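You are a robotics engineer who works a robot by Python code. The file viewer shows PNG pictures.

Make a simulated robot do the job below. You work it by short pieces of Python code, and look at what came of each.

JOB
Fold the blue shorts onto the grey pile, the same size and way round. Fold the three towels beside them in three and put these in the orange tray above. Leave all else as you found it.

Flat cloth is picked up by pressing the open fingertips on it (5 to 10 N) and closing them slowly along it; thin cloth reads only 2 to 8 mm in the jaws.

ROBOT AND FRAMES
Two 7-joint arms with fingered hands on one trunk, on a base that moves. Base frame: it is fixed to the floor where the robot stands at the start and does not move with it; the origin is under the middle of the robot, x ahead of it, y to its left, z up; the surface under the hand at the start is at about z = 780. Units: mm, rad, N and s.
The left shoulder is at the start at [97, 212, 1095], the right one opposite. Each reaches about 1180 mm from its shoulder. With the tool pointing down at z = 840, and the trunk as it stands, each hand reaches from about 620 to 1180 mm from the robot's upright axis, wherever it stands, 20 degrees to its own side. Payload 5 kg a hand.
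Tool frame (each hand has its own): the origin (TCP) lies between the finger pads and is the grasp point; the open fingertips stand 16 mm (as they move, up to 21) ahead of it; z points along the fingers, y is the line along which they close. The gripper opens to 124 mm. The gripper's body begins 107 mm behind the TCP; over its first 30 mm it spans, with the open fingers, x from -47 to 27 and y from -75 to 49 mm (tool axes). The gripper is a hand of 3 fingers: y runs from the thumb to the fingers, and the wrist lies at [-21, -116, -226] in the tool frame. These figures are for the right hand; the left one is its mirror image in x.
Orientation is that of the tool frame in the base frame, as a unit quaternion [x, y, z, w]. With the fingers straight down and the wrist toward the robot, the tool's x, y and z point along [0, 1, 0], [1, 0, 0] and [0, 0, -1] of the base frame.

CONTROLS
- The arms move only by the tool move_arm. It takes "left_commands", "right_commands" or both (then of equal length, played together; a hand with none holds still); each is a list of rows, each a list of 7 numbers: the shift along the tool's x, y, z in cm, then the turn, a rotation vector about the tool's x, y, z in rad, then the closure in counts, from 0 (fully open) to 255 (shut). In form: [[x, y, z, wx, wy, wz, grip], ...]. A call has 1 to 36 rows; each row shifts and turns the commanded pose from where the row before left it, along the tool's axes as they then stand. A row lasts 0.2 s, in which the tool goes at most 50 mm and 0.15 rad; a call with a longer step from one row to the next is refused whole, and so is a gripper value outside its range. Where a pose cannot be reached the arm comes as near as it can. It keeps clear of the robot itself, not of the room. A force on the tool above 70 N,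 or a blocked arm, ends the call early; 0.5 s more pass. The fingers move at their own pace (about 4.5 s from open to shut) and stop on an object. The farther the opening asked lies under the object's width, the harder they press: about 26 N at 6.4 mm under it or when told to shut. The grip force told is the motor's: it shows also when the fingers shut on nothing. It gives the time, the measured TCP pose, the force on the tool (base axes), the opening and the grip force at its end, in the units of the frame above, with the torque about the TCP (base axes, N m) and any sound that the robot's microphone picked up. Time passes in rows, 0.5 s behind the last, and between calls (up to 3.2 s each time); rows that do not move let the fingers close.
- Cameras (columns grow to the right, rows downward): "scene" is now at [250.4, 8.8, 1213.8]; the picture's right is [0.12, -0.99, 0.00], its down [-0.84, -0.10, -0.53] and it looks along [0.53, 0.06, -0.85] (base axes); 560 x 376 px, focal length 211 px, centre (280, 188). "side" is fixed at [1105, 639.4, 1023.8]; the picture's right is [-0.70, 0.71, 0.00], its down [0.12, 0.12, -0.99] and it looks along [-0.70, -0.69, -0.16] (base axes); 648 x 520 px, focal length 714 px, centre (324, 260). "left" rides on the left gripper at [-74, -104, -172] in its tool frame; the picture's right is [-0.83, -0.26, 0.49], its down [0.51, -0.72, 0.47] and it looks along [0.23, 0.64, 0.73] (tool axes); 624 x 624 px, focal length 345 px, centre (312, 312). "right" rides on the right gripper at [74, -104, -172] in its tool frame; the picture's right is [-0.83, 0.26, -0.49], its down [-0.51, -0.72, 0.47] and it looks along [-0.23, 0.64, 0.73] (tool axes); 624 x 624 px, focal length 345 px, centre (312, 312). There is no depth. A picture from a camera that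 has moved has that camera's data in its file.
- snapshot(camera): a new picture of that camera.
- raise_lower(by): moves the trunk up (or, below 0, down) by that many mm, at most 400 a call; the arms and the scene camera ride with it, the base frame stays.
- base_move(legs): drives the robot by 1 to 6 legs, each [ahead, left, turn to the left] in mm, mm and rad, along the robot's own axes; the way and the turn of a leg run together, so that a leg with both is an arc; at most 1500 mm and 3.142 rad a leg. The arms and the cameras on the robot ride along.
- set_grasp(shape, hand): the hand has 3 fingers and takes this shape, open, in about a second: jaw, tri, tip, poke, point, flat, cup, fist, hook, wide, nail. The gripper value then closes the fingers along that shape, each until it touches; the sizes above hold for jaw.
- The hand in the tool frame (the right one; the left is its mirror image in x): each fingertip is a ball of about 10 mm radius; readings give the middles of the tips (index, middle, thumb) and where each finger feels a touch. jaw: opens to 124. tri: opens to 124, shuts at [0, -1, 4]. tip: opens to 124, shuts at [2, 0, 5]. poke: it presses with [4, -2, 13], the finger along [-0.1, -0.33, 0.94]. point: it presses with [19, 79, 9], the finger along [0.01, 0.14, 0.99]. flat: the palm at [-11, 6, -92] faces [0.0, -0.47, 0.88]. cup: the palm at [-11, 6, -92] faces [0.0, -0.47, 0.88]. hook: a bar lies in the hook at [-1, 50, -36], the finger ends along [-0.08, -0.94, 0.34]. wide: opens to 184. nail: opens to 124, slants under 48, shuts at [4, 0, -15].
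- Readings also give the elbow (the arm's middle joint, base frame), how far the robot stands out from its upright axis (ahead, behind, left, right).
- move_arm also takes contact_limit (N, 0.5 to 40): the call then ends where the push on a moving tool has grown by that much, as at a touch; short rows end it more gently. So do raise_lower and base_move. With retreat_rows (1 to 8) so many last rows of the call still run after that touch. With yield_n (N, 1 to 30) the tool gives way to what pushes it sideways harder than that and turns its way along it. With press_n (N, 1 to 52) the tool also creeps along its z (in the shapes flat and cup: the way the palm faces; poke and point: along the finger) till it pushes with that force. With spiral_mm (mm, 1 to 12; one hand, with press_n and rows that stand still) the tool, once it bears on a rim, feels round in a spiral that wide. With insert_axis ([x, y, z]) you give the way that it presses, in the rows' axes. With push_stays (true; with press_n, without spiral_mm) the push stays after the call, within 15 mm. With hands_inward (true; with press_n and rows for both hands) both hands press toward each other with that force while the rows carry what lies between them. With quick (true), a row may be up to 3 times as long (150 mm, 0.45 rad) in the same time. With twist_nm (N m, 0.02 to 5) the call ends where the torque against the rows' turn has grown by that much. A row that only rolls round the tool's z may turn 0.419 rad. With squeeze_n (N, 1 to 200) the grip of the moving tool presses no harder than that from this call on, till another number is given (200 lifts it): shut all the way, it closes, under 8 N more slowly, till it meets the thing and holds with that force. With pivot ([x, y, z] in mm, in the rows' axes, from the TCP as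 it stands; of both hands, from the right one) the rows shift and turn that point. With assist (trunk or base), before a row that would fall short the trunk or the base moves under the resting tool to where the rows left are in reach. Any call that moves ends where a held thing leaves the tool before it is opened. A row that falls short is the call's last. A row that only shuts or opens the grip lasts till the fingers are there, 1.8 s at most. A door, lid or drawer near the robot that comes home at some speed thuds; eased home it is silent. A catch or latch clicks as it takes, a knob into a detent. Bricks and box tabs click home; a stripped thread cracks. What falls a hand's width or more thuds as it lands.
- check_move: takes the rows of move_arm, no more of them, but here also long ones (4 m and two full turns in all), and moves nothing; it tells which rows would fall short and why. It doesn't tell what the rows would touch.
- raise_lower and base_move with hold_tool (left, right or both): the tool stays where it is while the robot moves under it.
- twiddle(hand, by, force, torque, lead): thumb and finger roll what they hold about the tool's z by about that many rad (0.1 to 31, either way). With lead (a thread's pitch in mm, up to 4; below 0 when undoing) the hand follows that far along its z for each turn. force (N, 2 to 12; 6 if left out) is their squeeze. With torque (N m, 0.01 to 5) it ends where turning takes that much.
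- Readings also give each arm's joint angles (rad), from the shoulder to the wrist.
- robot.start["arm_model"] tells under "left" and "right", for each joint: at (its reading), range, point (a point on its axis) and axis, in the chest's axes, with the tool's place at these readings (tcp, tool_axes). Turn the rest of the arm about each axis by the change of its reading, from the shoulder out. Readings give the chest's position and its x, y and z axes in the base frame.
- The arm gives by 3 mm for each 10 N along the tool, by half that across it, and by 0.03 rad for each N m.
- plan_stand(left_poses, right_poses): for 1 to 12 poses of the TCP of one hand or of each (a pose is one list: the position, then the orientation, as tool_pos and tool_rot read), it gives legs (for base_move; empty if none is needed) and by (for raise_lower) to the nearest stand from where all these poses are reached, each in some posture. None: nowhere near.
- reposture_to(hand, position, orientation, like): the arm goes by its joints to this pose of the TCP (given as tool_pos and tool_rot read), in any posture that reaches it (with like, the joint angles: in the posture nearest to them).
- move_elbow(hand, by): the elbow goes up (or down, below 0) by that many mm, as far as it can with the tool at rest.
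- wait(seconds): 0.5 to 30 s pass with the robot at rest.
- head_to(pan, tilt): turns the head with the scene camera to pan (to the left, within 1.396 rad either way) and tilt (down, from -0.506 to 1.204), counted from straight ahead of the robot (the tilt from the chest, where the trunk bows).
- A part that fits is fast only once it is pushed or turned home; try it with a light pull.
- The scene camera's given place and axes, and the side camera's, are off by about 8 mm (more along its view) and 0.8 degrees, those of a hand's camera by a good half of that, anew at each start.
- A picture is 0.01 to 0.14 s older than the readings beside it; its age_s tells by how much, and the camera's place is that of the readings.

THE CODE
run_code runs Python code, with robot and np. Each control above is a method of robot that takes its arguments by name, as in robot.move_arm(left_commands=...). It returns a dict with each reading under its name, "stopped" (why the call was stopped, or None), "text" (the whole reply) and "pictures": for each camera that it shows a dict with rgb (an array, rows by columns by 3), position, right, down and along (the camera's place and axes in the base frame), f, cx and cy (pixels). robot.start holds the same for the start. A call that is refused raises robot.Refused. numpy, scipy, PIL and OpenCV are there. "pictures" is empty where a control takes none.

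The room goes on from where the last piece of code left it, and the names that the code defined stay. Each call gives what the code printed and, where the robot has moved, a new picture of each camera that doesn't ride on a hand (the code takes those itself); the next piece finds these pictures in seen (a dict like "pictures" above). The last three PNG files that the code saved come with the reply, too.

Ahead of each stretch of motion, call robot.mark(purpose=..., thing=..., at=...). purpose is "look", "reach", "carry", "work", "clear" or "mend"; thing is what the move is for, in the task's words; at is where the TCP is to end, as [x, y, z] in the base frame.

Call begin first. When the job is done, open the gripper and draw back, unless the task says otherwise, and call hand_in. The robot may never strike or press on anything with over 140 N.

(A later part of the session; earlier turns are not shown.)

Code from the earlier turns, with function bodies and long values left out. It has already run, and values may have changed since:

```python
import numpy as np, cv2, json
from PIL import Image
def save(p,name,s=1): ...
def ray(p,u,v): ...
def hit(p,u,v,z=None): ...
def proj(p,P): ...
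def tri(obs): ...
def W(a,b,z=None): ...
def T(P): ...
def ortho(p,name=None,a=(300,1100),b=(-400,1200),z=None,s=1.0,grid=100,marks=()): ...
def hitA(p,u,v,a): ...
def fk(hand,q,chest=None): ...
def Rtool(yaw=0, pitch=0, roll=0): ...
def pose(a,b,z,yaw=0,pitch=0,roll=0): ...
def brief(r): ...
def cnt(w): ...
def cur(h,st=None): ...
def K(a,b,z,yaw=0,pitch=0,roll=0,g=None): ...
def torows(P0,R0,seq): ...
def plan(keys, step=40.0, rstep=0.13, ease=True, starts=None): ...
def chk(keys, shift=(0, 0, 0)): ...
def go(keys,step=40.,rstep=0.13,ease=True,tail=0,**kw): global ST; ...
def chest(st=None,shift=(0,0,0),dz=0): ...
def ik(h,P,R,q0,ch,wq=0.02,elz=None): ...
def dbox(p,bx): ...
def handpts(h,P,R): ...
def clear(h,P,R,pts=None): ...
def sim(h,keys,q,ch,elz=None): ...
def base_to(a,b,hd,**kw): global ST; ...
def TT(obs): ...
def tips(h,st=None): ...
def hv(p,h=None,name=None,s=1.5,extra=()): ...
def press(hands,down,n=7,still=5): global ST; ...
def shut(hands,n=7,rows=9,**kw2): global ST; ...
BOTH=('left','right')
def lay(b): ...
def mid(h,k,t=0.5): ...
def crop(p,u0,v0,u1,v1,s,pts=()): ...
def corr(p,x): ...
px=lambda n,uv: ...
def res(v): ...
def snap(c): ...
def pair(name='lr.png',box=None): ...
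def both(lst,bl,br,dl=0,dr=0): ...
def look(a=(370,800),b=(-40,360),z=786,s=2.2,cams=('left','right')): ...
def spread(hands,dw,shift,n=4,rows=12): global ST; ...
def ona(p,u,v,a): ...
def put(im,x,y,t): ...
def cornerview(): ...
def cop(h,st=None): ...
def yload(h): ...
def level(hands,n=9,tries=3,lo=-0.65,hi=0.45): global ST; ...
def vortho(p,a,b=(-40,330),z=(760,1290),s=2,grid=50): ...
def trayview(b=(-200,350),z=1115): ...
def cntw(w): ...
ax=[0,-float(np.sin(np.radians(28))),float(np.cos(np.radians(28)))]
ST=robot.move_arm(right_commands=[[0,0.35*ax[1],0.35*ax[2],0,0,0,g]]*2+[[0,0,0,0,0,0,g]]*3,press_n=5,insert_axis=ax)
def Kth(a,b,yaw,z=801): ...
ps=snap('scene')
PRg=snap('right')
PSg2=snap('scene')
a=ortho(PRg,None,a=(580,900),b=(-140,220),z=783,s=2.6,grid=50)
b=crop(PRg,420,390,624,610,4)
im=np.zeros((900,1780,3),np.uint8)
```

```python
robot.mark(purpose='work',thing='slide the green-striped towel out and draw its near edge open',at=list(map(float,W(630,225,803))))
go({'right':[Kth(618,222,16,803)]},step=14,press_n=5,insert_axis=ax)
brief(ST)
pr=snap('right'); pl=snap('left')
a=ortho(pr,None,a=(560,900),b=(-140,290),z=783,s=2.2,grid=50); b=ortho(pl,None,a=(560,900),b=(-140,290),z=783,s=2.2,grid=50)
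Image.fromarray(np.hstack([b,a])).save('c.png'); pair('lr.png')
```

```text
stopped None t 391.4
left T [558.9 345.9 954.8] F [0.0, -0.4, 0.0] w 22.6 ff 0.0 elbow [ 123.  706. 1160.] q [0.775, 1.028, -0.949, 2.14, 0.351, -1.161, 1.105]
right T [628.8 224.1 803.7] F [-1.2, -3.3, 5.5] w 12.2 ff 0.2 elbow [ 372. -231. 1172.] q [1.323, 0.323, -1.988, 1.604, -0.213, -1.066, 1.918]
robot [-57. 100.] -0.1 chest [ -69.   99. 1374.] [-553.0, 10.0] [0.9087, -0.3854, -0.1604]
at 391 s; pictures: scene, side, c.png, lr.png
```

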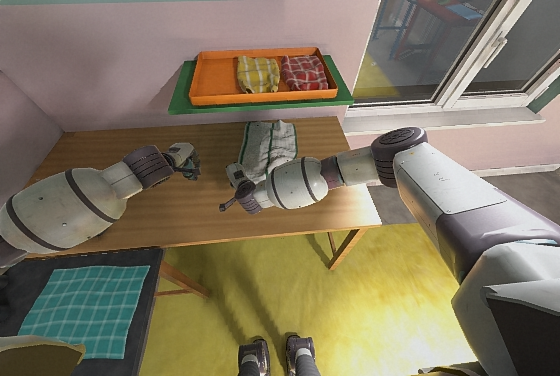

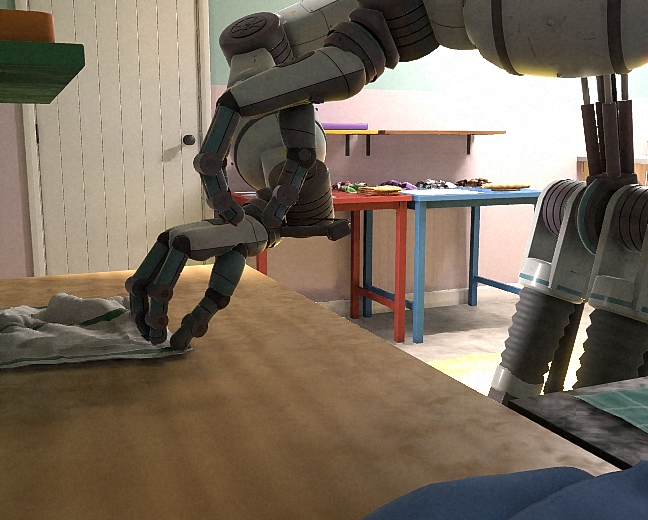

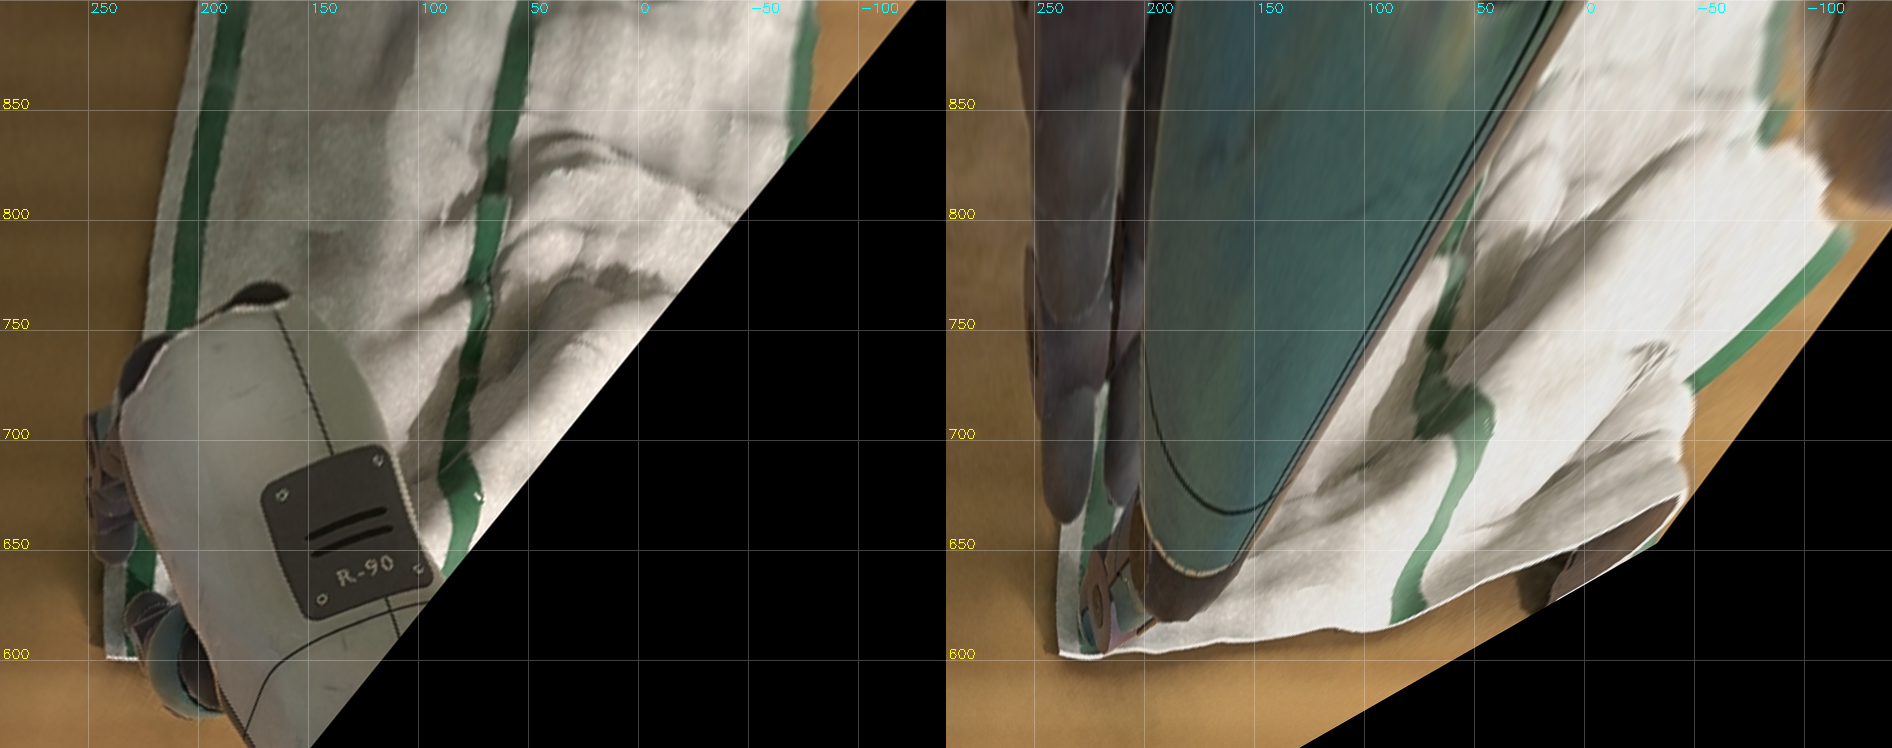

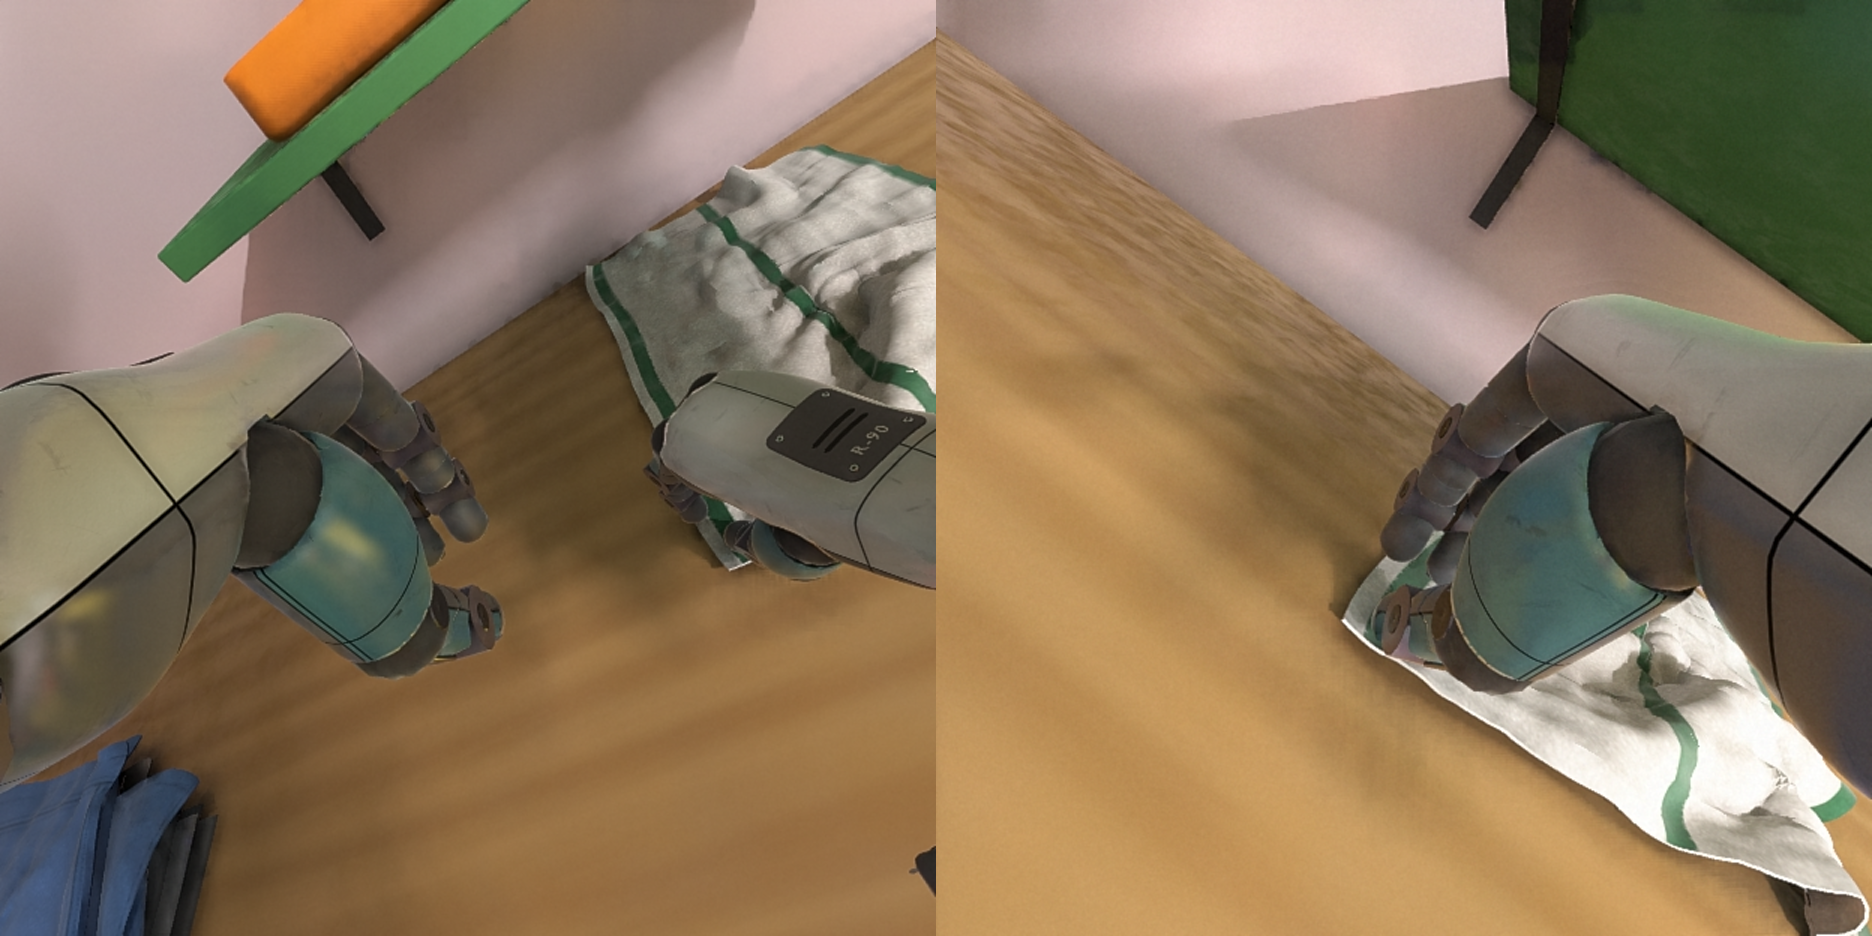

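```python
robot.mark(purpose='reach',thing='near corners of the green-striped towel',at=list(map(float,W(655,-10,800))))
kr=[K(626,222,845,16,26),K(605,130,885,12,14,g=cnt(30)),K(600,0,885,6,2,g=cnt(44))]
kl=[K(559,346,952,0,10),K(565,325,930,-2,7,g=cnt(36)),K(600,245,880,-6,0,g=cnt(46))]
sim('right',kr,ST['right_joint angles'],chest()); print(chk({'right':kr,'left':kl}))
go({'right':kr,'left':kl},step=30); brief(ST)
PRg=snap('right'); PLg2=snap('left'); PDg=snap('side')
pair('lr.png'); look(a=(560,860),b=(-120,290),z=783,s=2.3)
```

```text
right [626. 222. 845.] err 0.0 0.0 q [ 1.39  0.35 -1.97  1.69 -0.1  -1.09  1.86] elbow [ 381. -243. 1202.] clear shelf,table (129, 98)
right [605. 130. 885.] err 0.0 0.0 q [ 1.53  0.51 -1.98  1.87  0.22 -1.08  1.74] elbow [ 373. -318. 1268.] clear shelf,table (99, 143)
right [600.   0. 885.] err 0.0 0.0 q [ 1.62  0.71 -2.03  1.9   0.52 -0.97  1.59] elbow [ 333. -398. 1313.] clear shelf,table (90, 132)
every row is in reach
left fingertips at the last pose, as now bent (base frame): [[663.0, -30.0, 875.0], [675.0, -8.0, 875.0], [629.0, 0.0, 876.0]]
right fingertips at the last pose, as now bent (base frame): [[568.0, -232.0, 877.0], [562.0, -255.0, 877.0], [535.0, -231.0, 877.0]]
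stopped None t 394.3
left T [600.4 245.5 879.6] F [-0.4, 0.6, -0.8] w 44.8 ff 0.0 elbow [ 204.  618. 1103.] q [0.876, 0.757, -1.052, 1.885, 0.468, -1.206, 0.929]
right T [5.988e+02 4.000e-01 8.815e+02] F [0.2, -0.1, 0.4] w 44.0 ff 0.1 elbow [ 332. -397. 1310.] q [1.614, 0.709, -2.023, 1.895, 0.518, -0.967, 1.588]
robot [-57. 100.] -0.1 chest [ -69.   99. 1374.] [-553.0, 10.0] [0.9088, -0.3853, -0.1603]
at 394 s; pictures: scene, side, lr.png, o2.png
```

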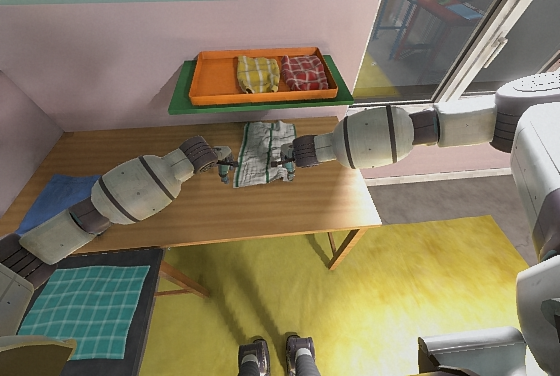

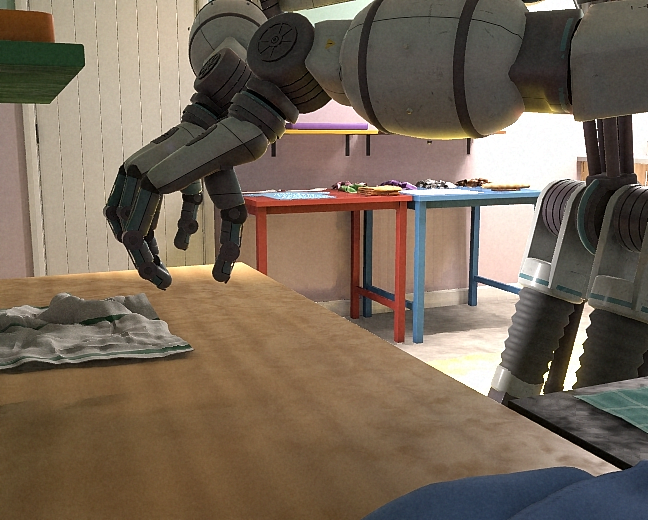

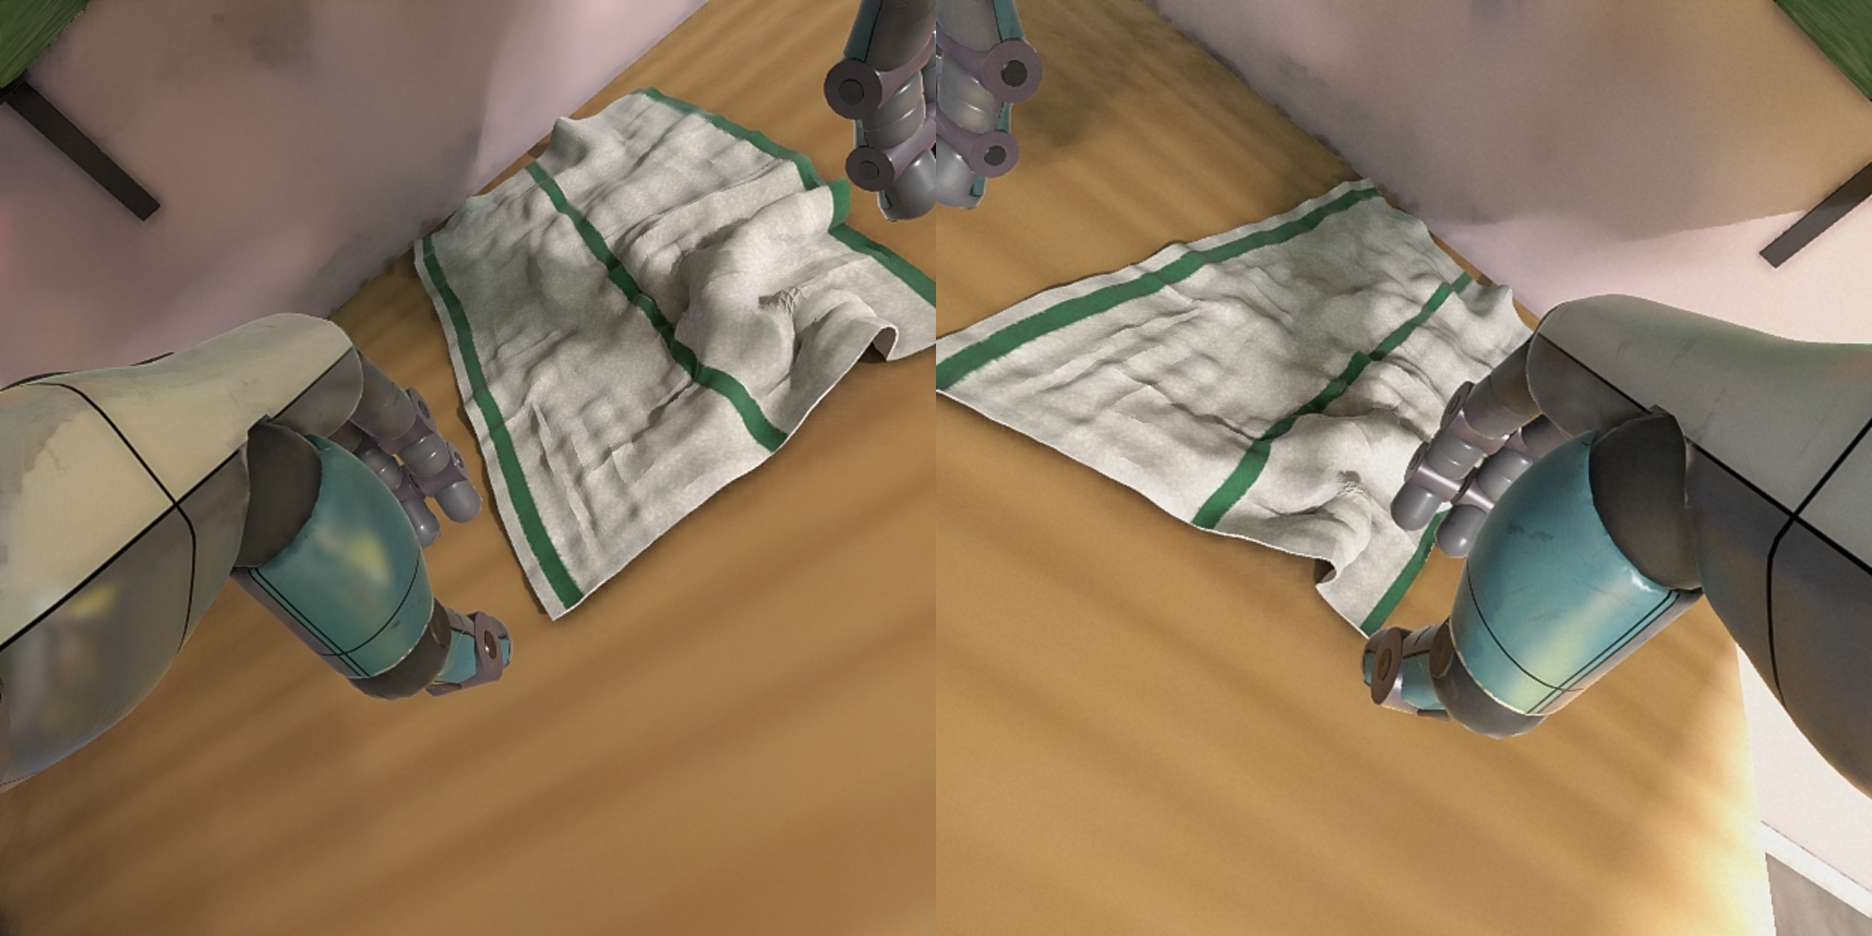

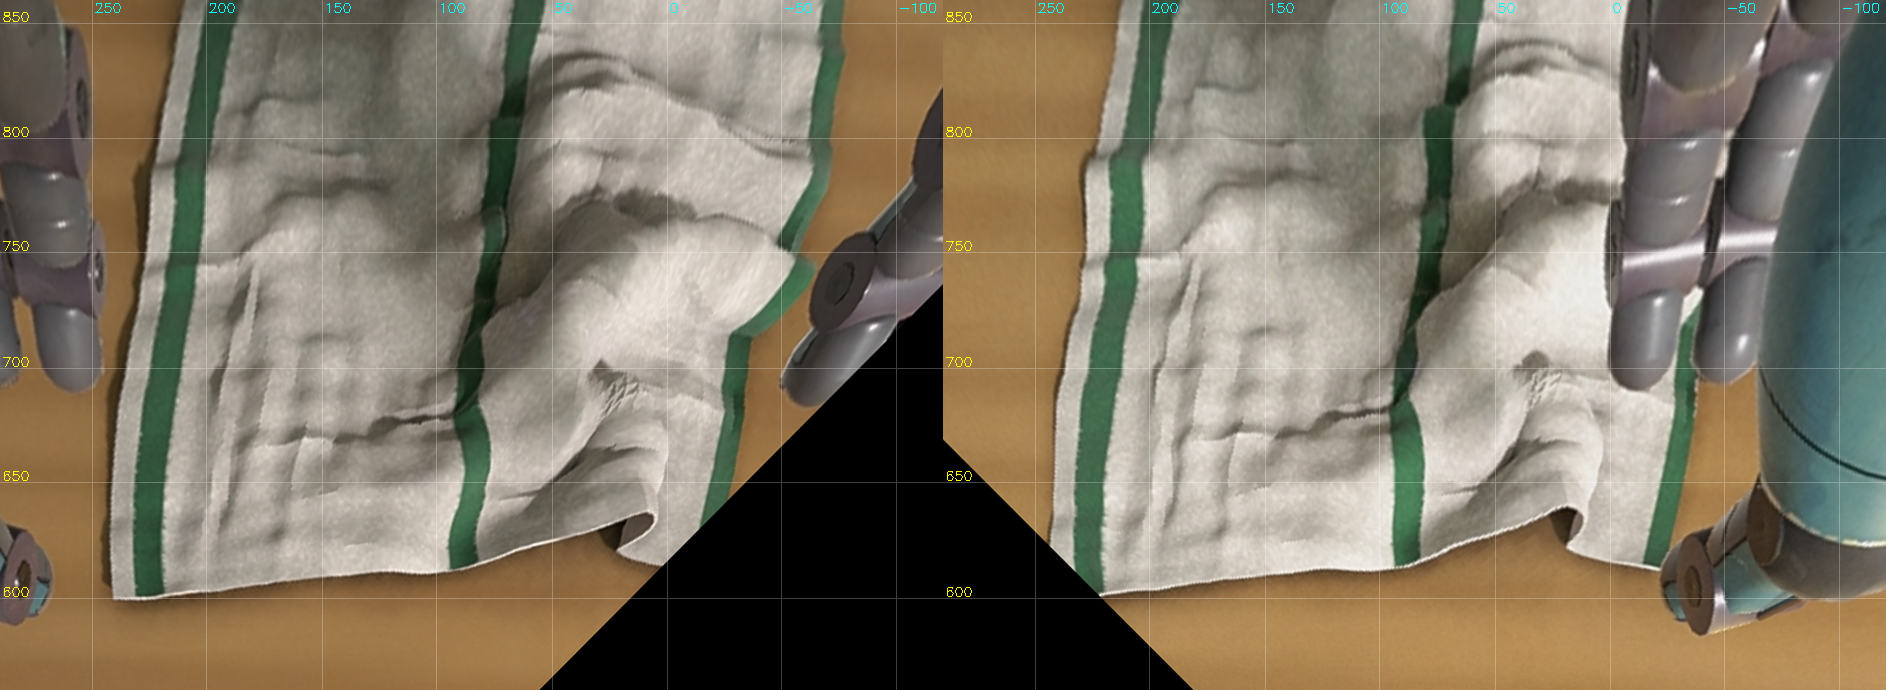

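```python
kl=[K(632,226,835,-5,-0.6,g=cnt(42)),K(640,221,812,-5,-0.6)]
kr=[K(642,-9,835,-3,-0.6,g=cnt(42)),K(651,-11,812,-4,-0.6)]
go({'left':kl,'right':kr},step=22)
press(BOTH,15,n=9,still=4); print(cop('left')); print(cop('right'))
level(BOTH)
brief(ST); pair('lr.png',box=True)
```

```text
('F tool', array([ 0.5,  0.7, -8.8]), 'M', array([ 0.032, -0.005,  0.05 ]), 'y of load', np.float64(-3.6), 'x', np.float64(-0.6), None)
('F tool', array([-0.5,  0.5, -7.6]), 'M', array([-0.039,  0.076, -0.011]), 'y of load', np.float64(5.2), 'x', np.float64(10.1), [[12.4, 26.9, 16.0], None, None])
left share -0.12 rock 0
right share 0.18 rock 0
stopped None t 398.0
left T [640.4 220.4 796.6] F [0.9, 0.2, 8.8] w 41.1 ff 0.2 elbow [ 221.  569. 1069.] q [0.853, 0.63, -1.087, 1.649, 0.4, -1.072, 0.913]
right T [650.9 -10.3 795.1] F [0.2, -0.7, 7.6] w 36.6 ff 2.2 elbow [ 353. -350. 1257.] q [1.492, 0.593, -2.002, 1.621, 0.538, -0.937, 1.663]
robot [-57. 100.] -0.1 chest [ -70.  100. 1373.] [-553.0, 10.0] [0.9088, -0.3853, -0.1599]
at 398 s; pictures: scene, side, lr.png
```

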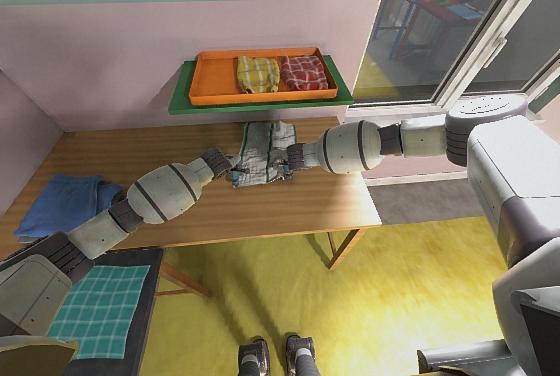

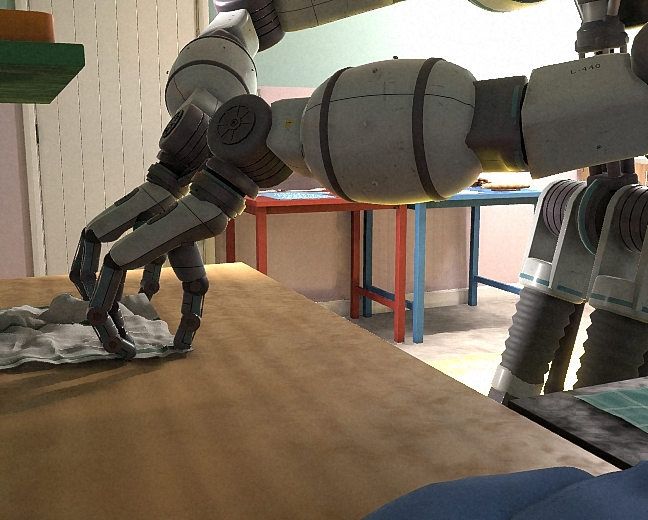

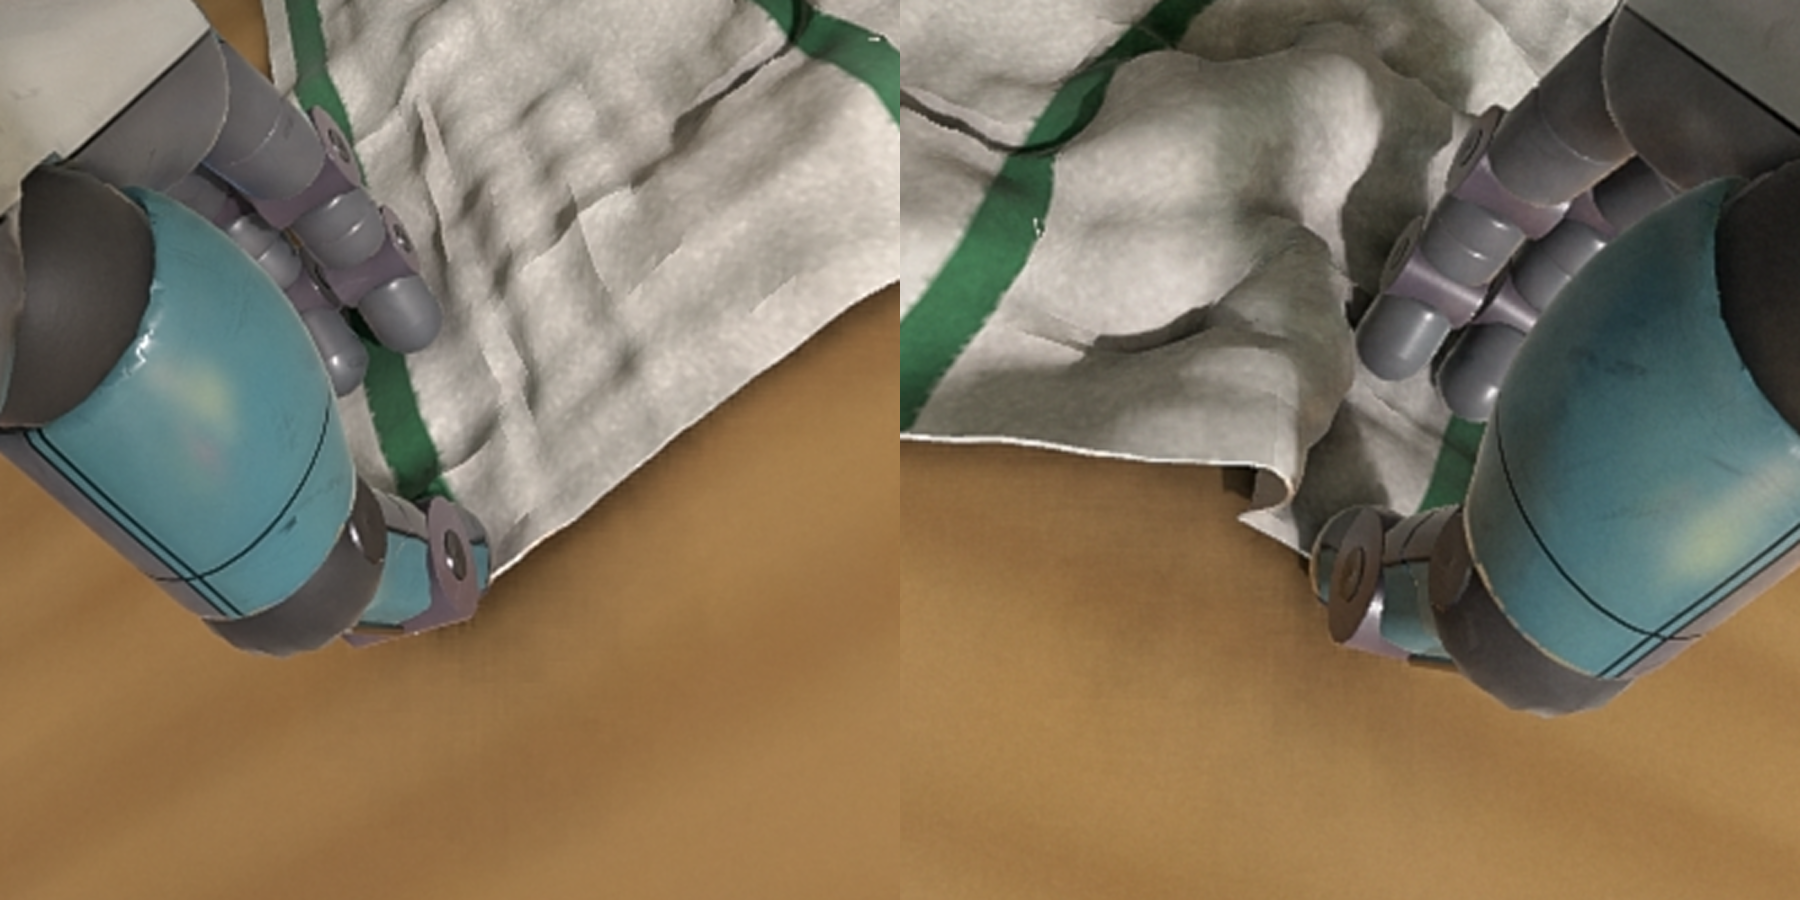

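```python
shut(BOTH,n=9,rows=8); brief(ST); print(ST['left_fingertips'],ST['right_fingertips'])
pair('lr.png',box=True); pd=snap('side'); Image.fromarray((255*(crop(pd,40,270,260,390,7)/255.)**0.7).astype(np.uint8)).save('c.png')
```

```text
stopped None t 402.4
left T [640.6 219.8 795.7] F [0.9, 0.0, 9.5] w 5.9 ff 25.9 elbow [ 220.  569. 1068.] q [0.85, 0.628, -1.086, 1.646, 0.4, -1.066, 0.911]
right T [651.7 -10.7 794.5] F [1.0, -1.3, 7.5] w 7.8 ff 26.0 elbow [ 352. -351. 1255.] q [1.487, 0.593, -1.998, 1.618, 0.534, -0.935, 1.66]
robot [-57. 100.] -0.1 chest [ -70.   99. 1374.] [-553.0, 10.0] [0.9089, -0.3855, -0.1589]
[[-7.3, 12.7, 3.9], [14.7, 7.0, 2.4], [-0.2, -7.2, 0.9]] [[8.5, 11.3, 4.4], [-14.8, 10.9, 2.5], [0.7, -7.7, 1.8]]
at 402 s; pictures: scene, side, lr.png, c.png
```

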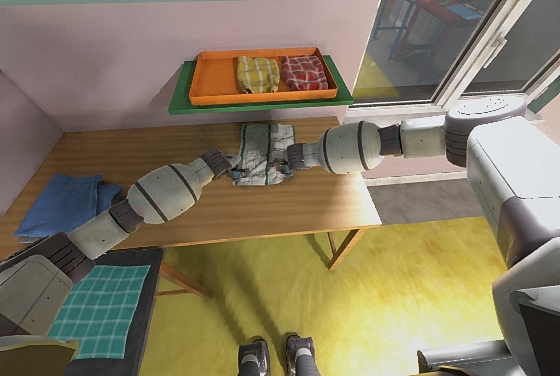

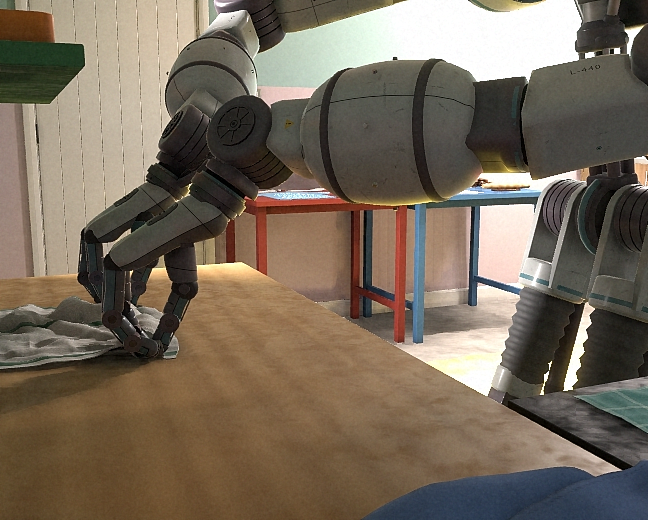

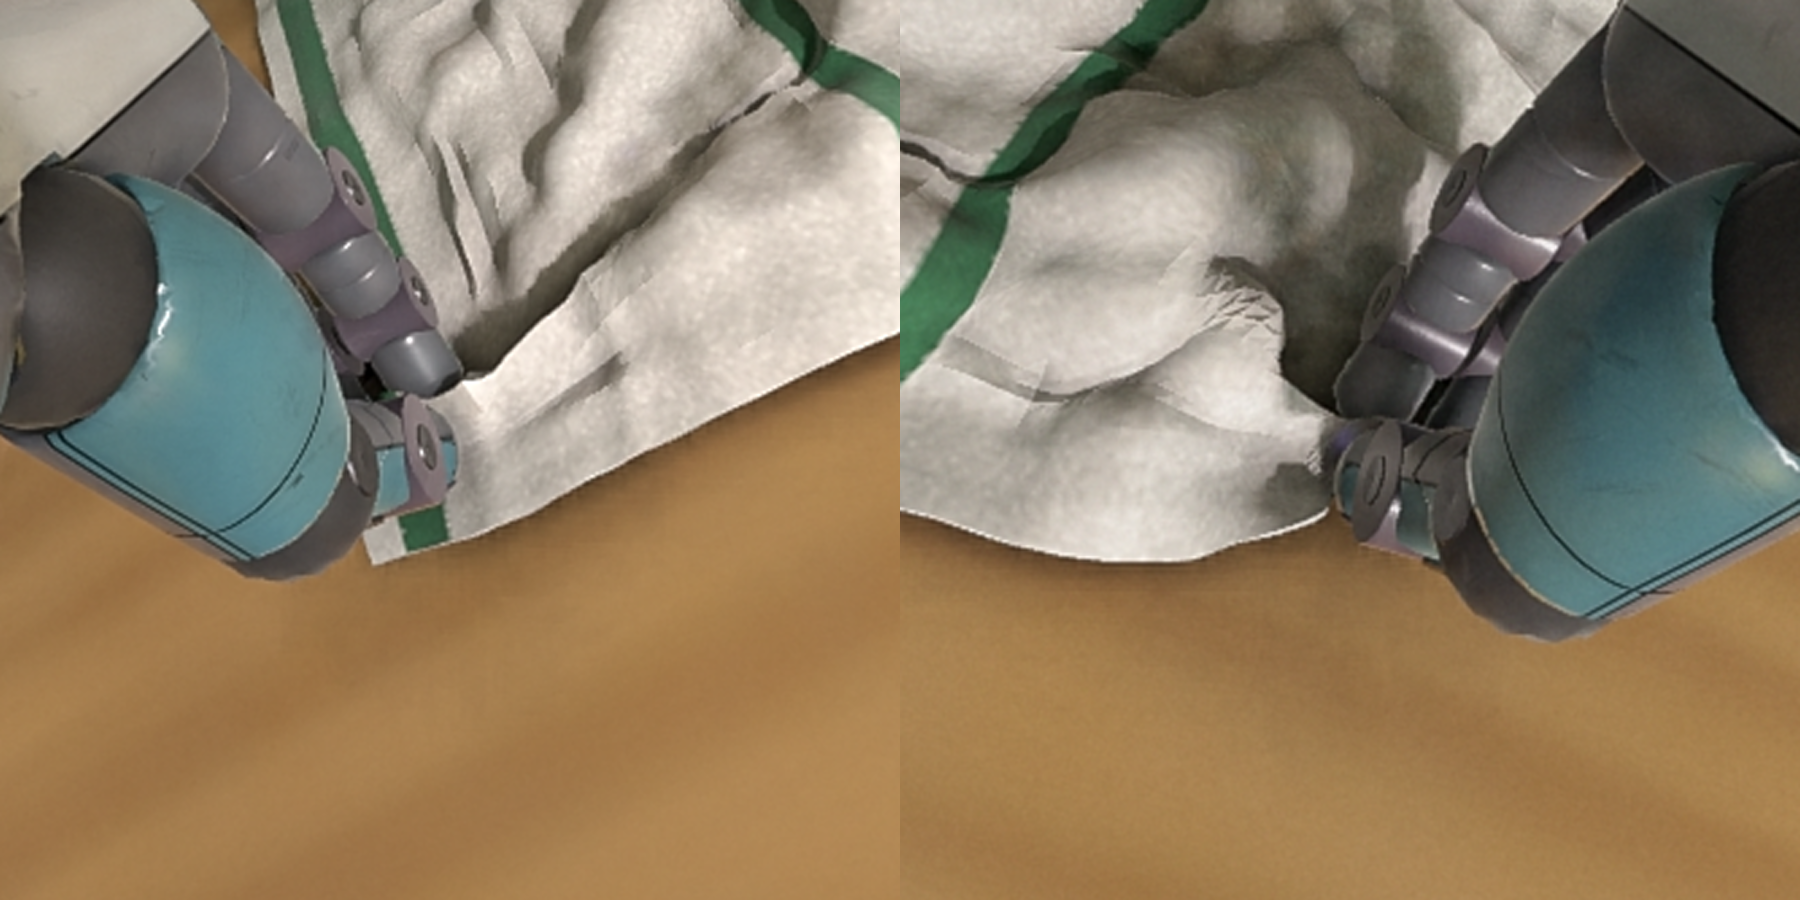

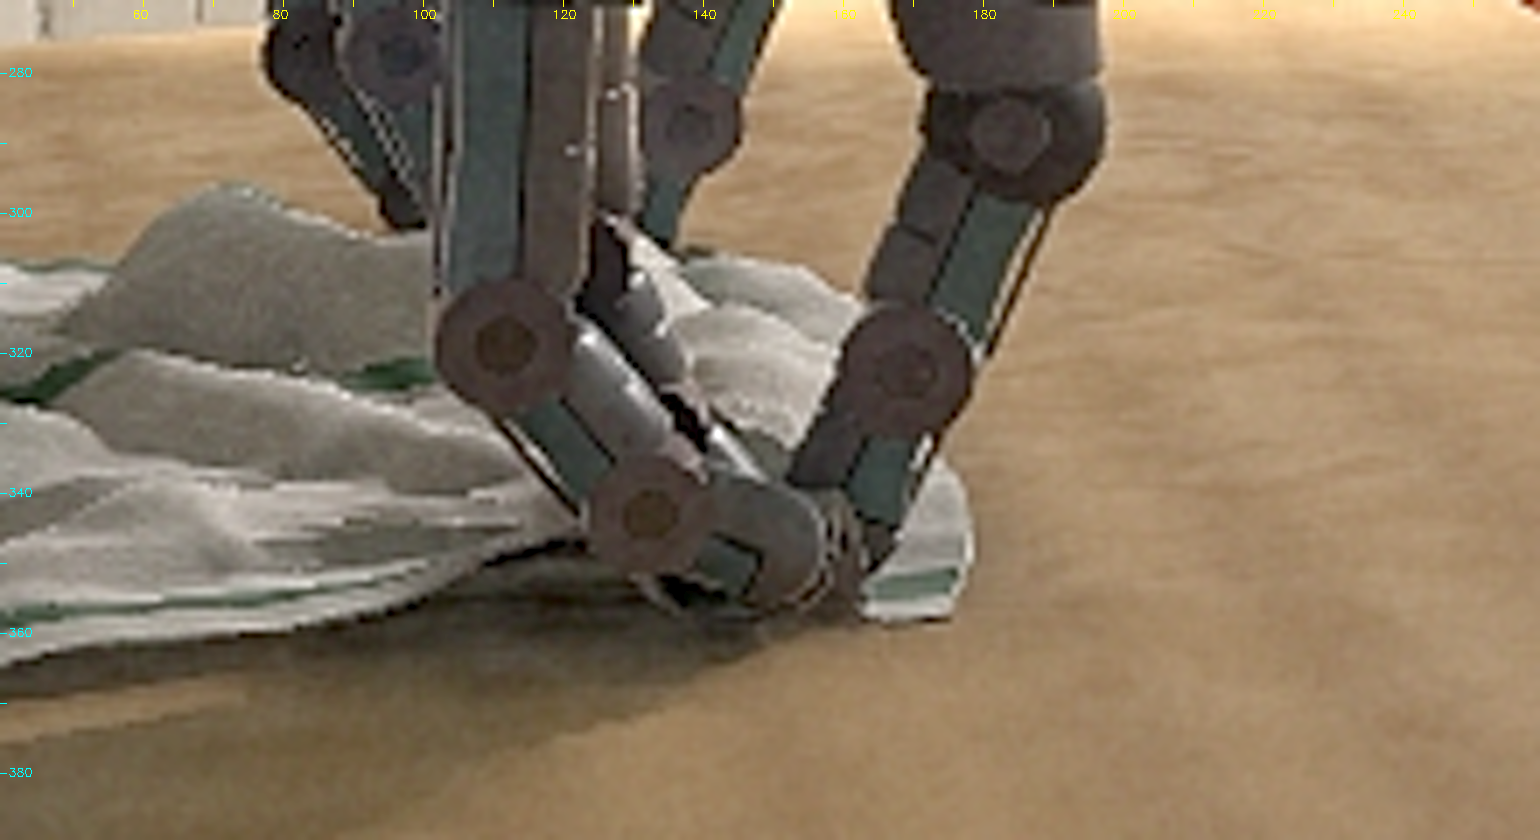

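```python
robot.mark(purpose='work',thing='shake out the green-striped towel by its corners',at=list(map(float,W(490,-5,1240))))
go({'left':[K(632,222,835,-5,0),K(590,228,930,-4,2),K(545,233,1040,-3,4)],'right':[K(640,-10,835,-3,0),K(593,-8,930,0,2),K(545,-6,1040,3,4)]},step=26)
brief(ST); pair('lr.png')
```

```text
off left 5.0 0.009
stopped None t 405.6
left T [ 546.1  232.3 1035.2] F [0.1, -0.1, -0.5] w 5.5 ff 25.8 elbow [ 216.  638. 1139.] q [0.962, 0.806, -0.948, 2.196, 0.534, -1.513, 1.026]
right T [ 546.1   -4.7 1036.6] F [0.4, -0.6, -0.5] w 7.8 ff 26.2 elbow [ 303. -439. 1383.] q [1.806, 0.824, -1.937, 2.192, 0.681, -1.211, 1.578]
robot [-57. 100.] -0.1 chest [ -68.  100. 1373.] [-553.0, 10.0] [0.9084, -0.3852, -0.1626]
at 406 s; pictures: scene, side, lr.png
```

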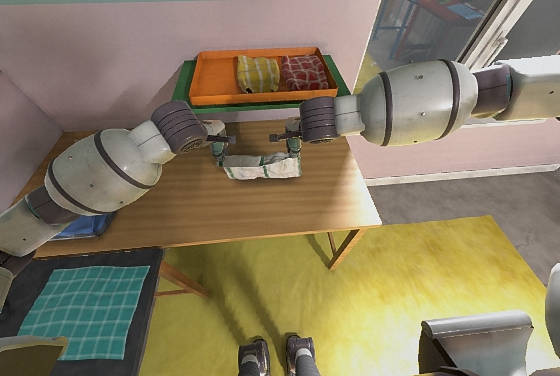

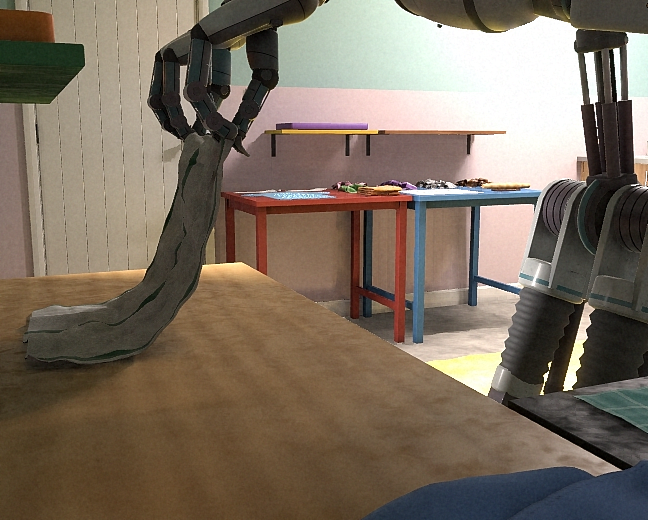

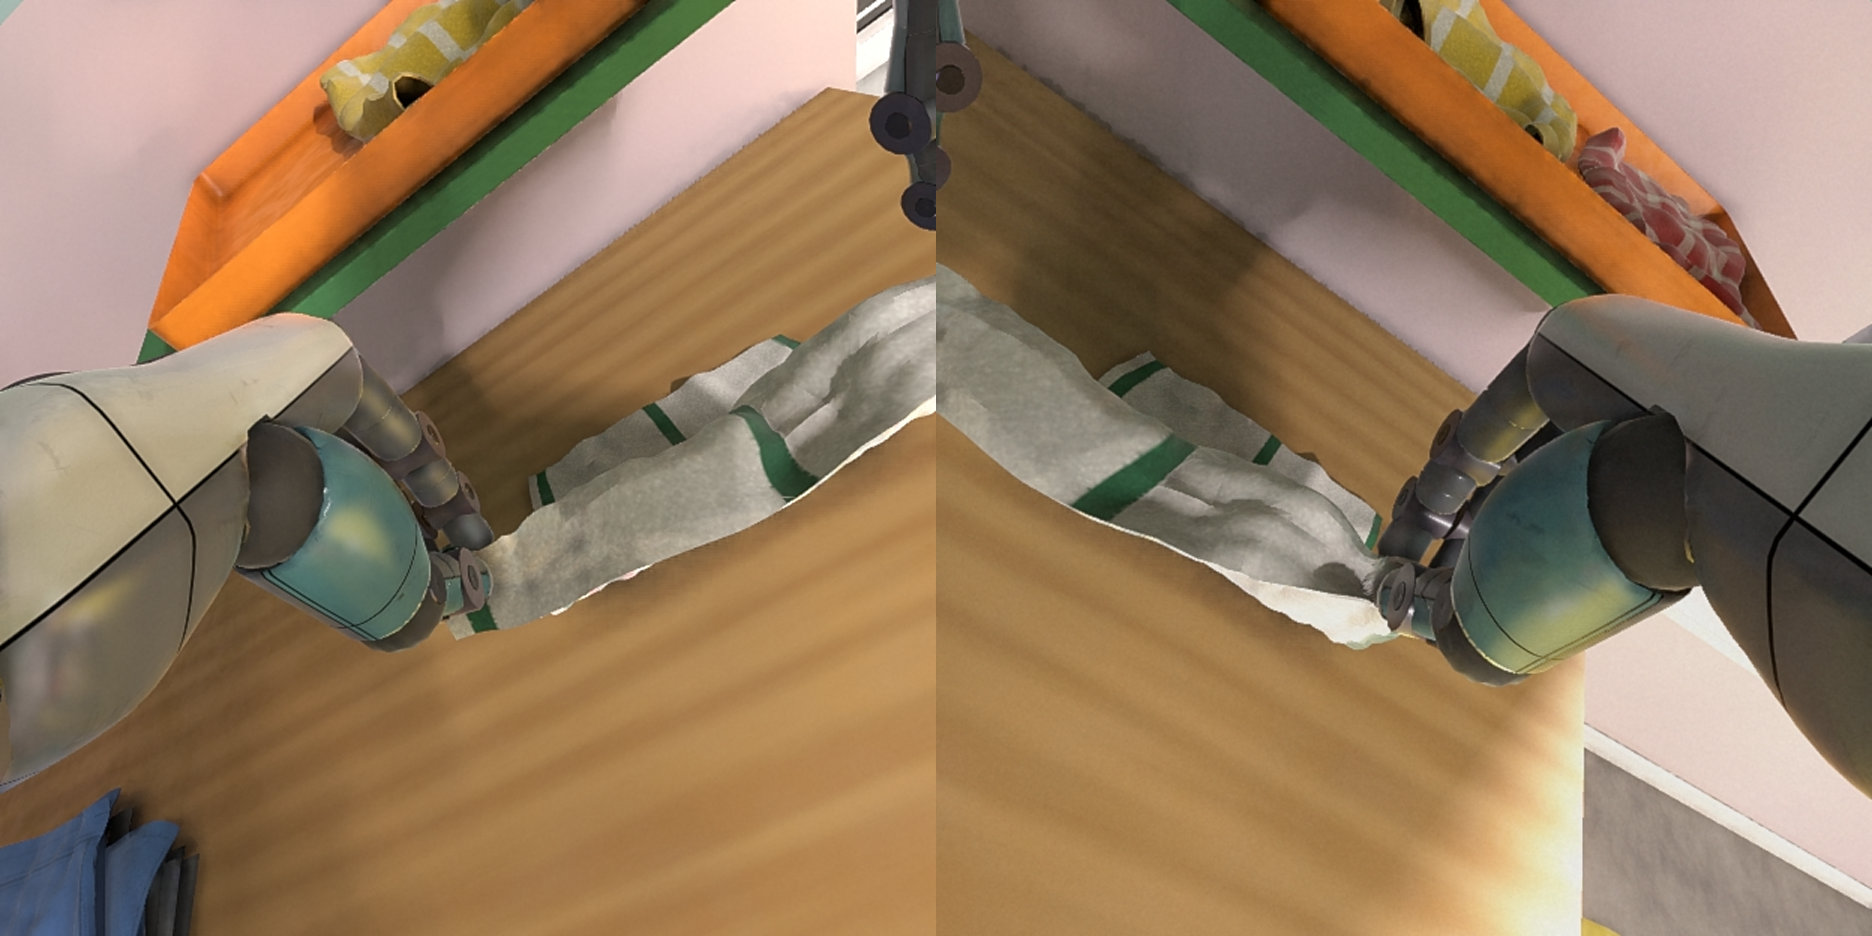

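```python
kl=[K(505,240,1140,-3,2),K(470,243,1232,-3,-3)]; kr=[K(505,2,1140,3,2),K(470,4,1232,3,-3)]
print(chk({'left':kl,'right':kr}))
go({'left':kl,'right':kr},step=30)
base_to(-232,128,0); brief(ST)
ps=snap('scene'); pd=snap('side'); pair('lr.png')
a=vortho(ps,T(cur('right')[0])[0]+10); b=crop(pd,310,0,490,290,3.6)
im=np.zeros((1060,1400,3),np.uint8); put(im,0,0,a); put(im,745,0,b); Image.fromarray(im).save('c.png')
```

```text
every row is in reach
left fingertips at the last pose, as now bent (base frame): [[535.0, 24.0, 1228.0], [541.0, 48.0, 1230.0], [523.0, 39.0, 1232.0]]
right fingertips at the last pose, as now bent (base frame): [[446.0, -178.0, 1227.0], [438.0, -201.0, 1228.0], [426.0, -179.0, 1231.0]]
stopped None t 410.9
left T [ 297.9  270.5 1232.3] F [-0.2, -0.3, -0.3] w 5.5 ff 25.9 elbow [  97.  685. 1274.] q [1.374, 0.86, -0.913, 2.33, 1.065, -1.819, 1.15]
right T [ 297.1   30.2 1232.1] F [1.3, -0.2, 0.0] w 7.4 ff 25.8 elbow [  93. -429. 1486.] q [2.107, 0.88, -1.745, 2.321, 1.234, -1.386, 1.44]
robot [-236.  131.] 0.1 chest [-242.  128. 1374.] [-554.0, 10.0] [0.9089, -0.3854, -0.1593]
at 411 s; pictures: scene, side, lr.png, c.png
```

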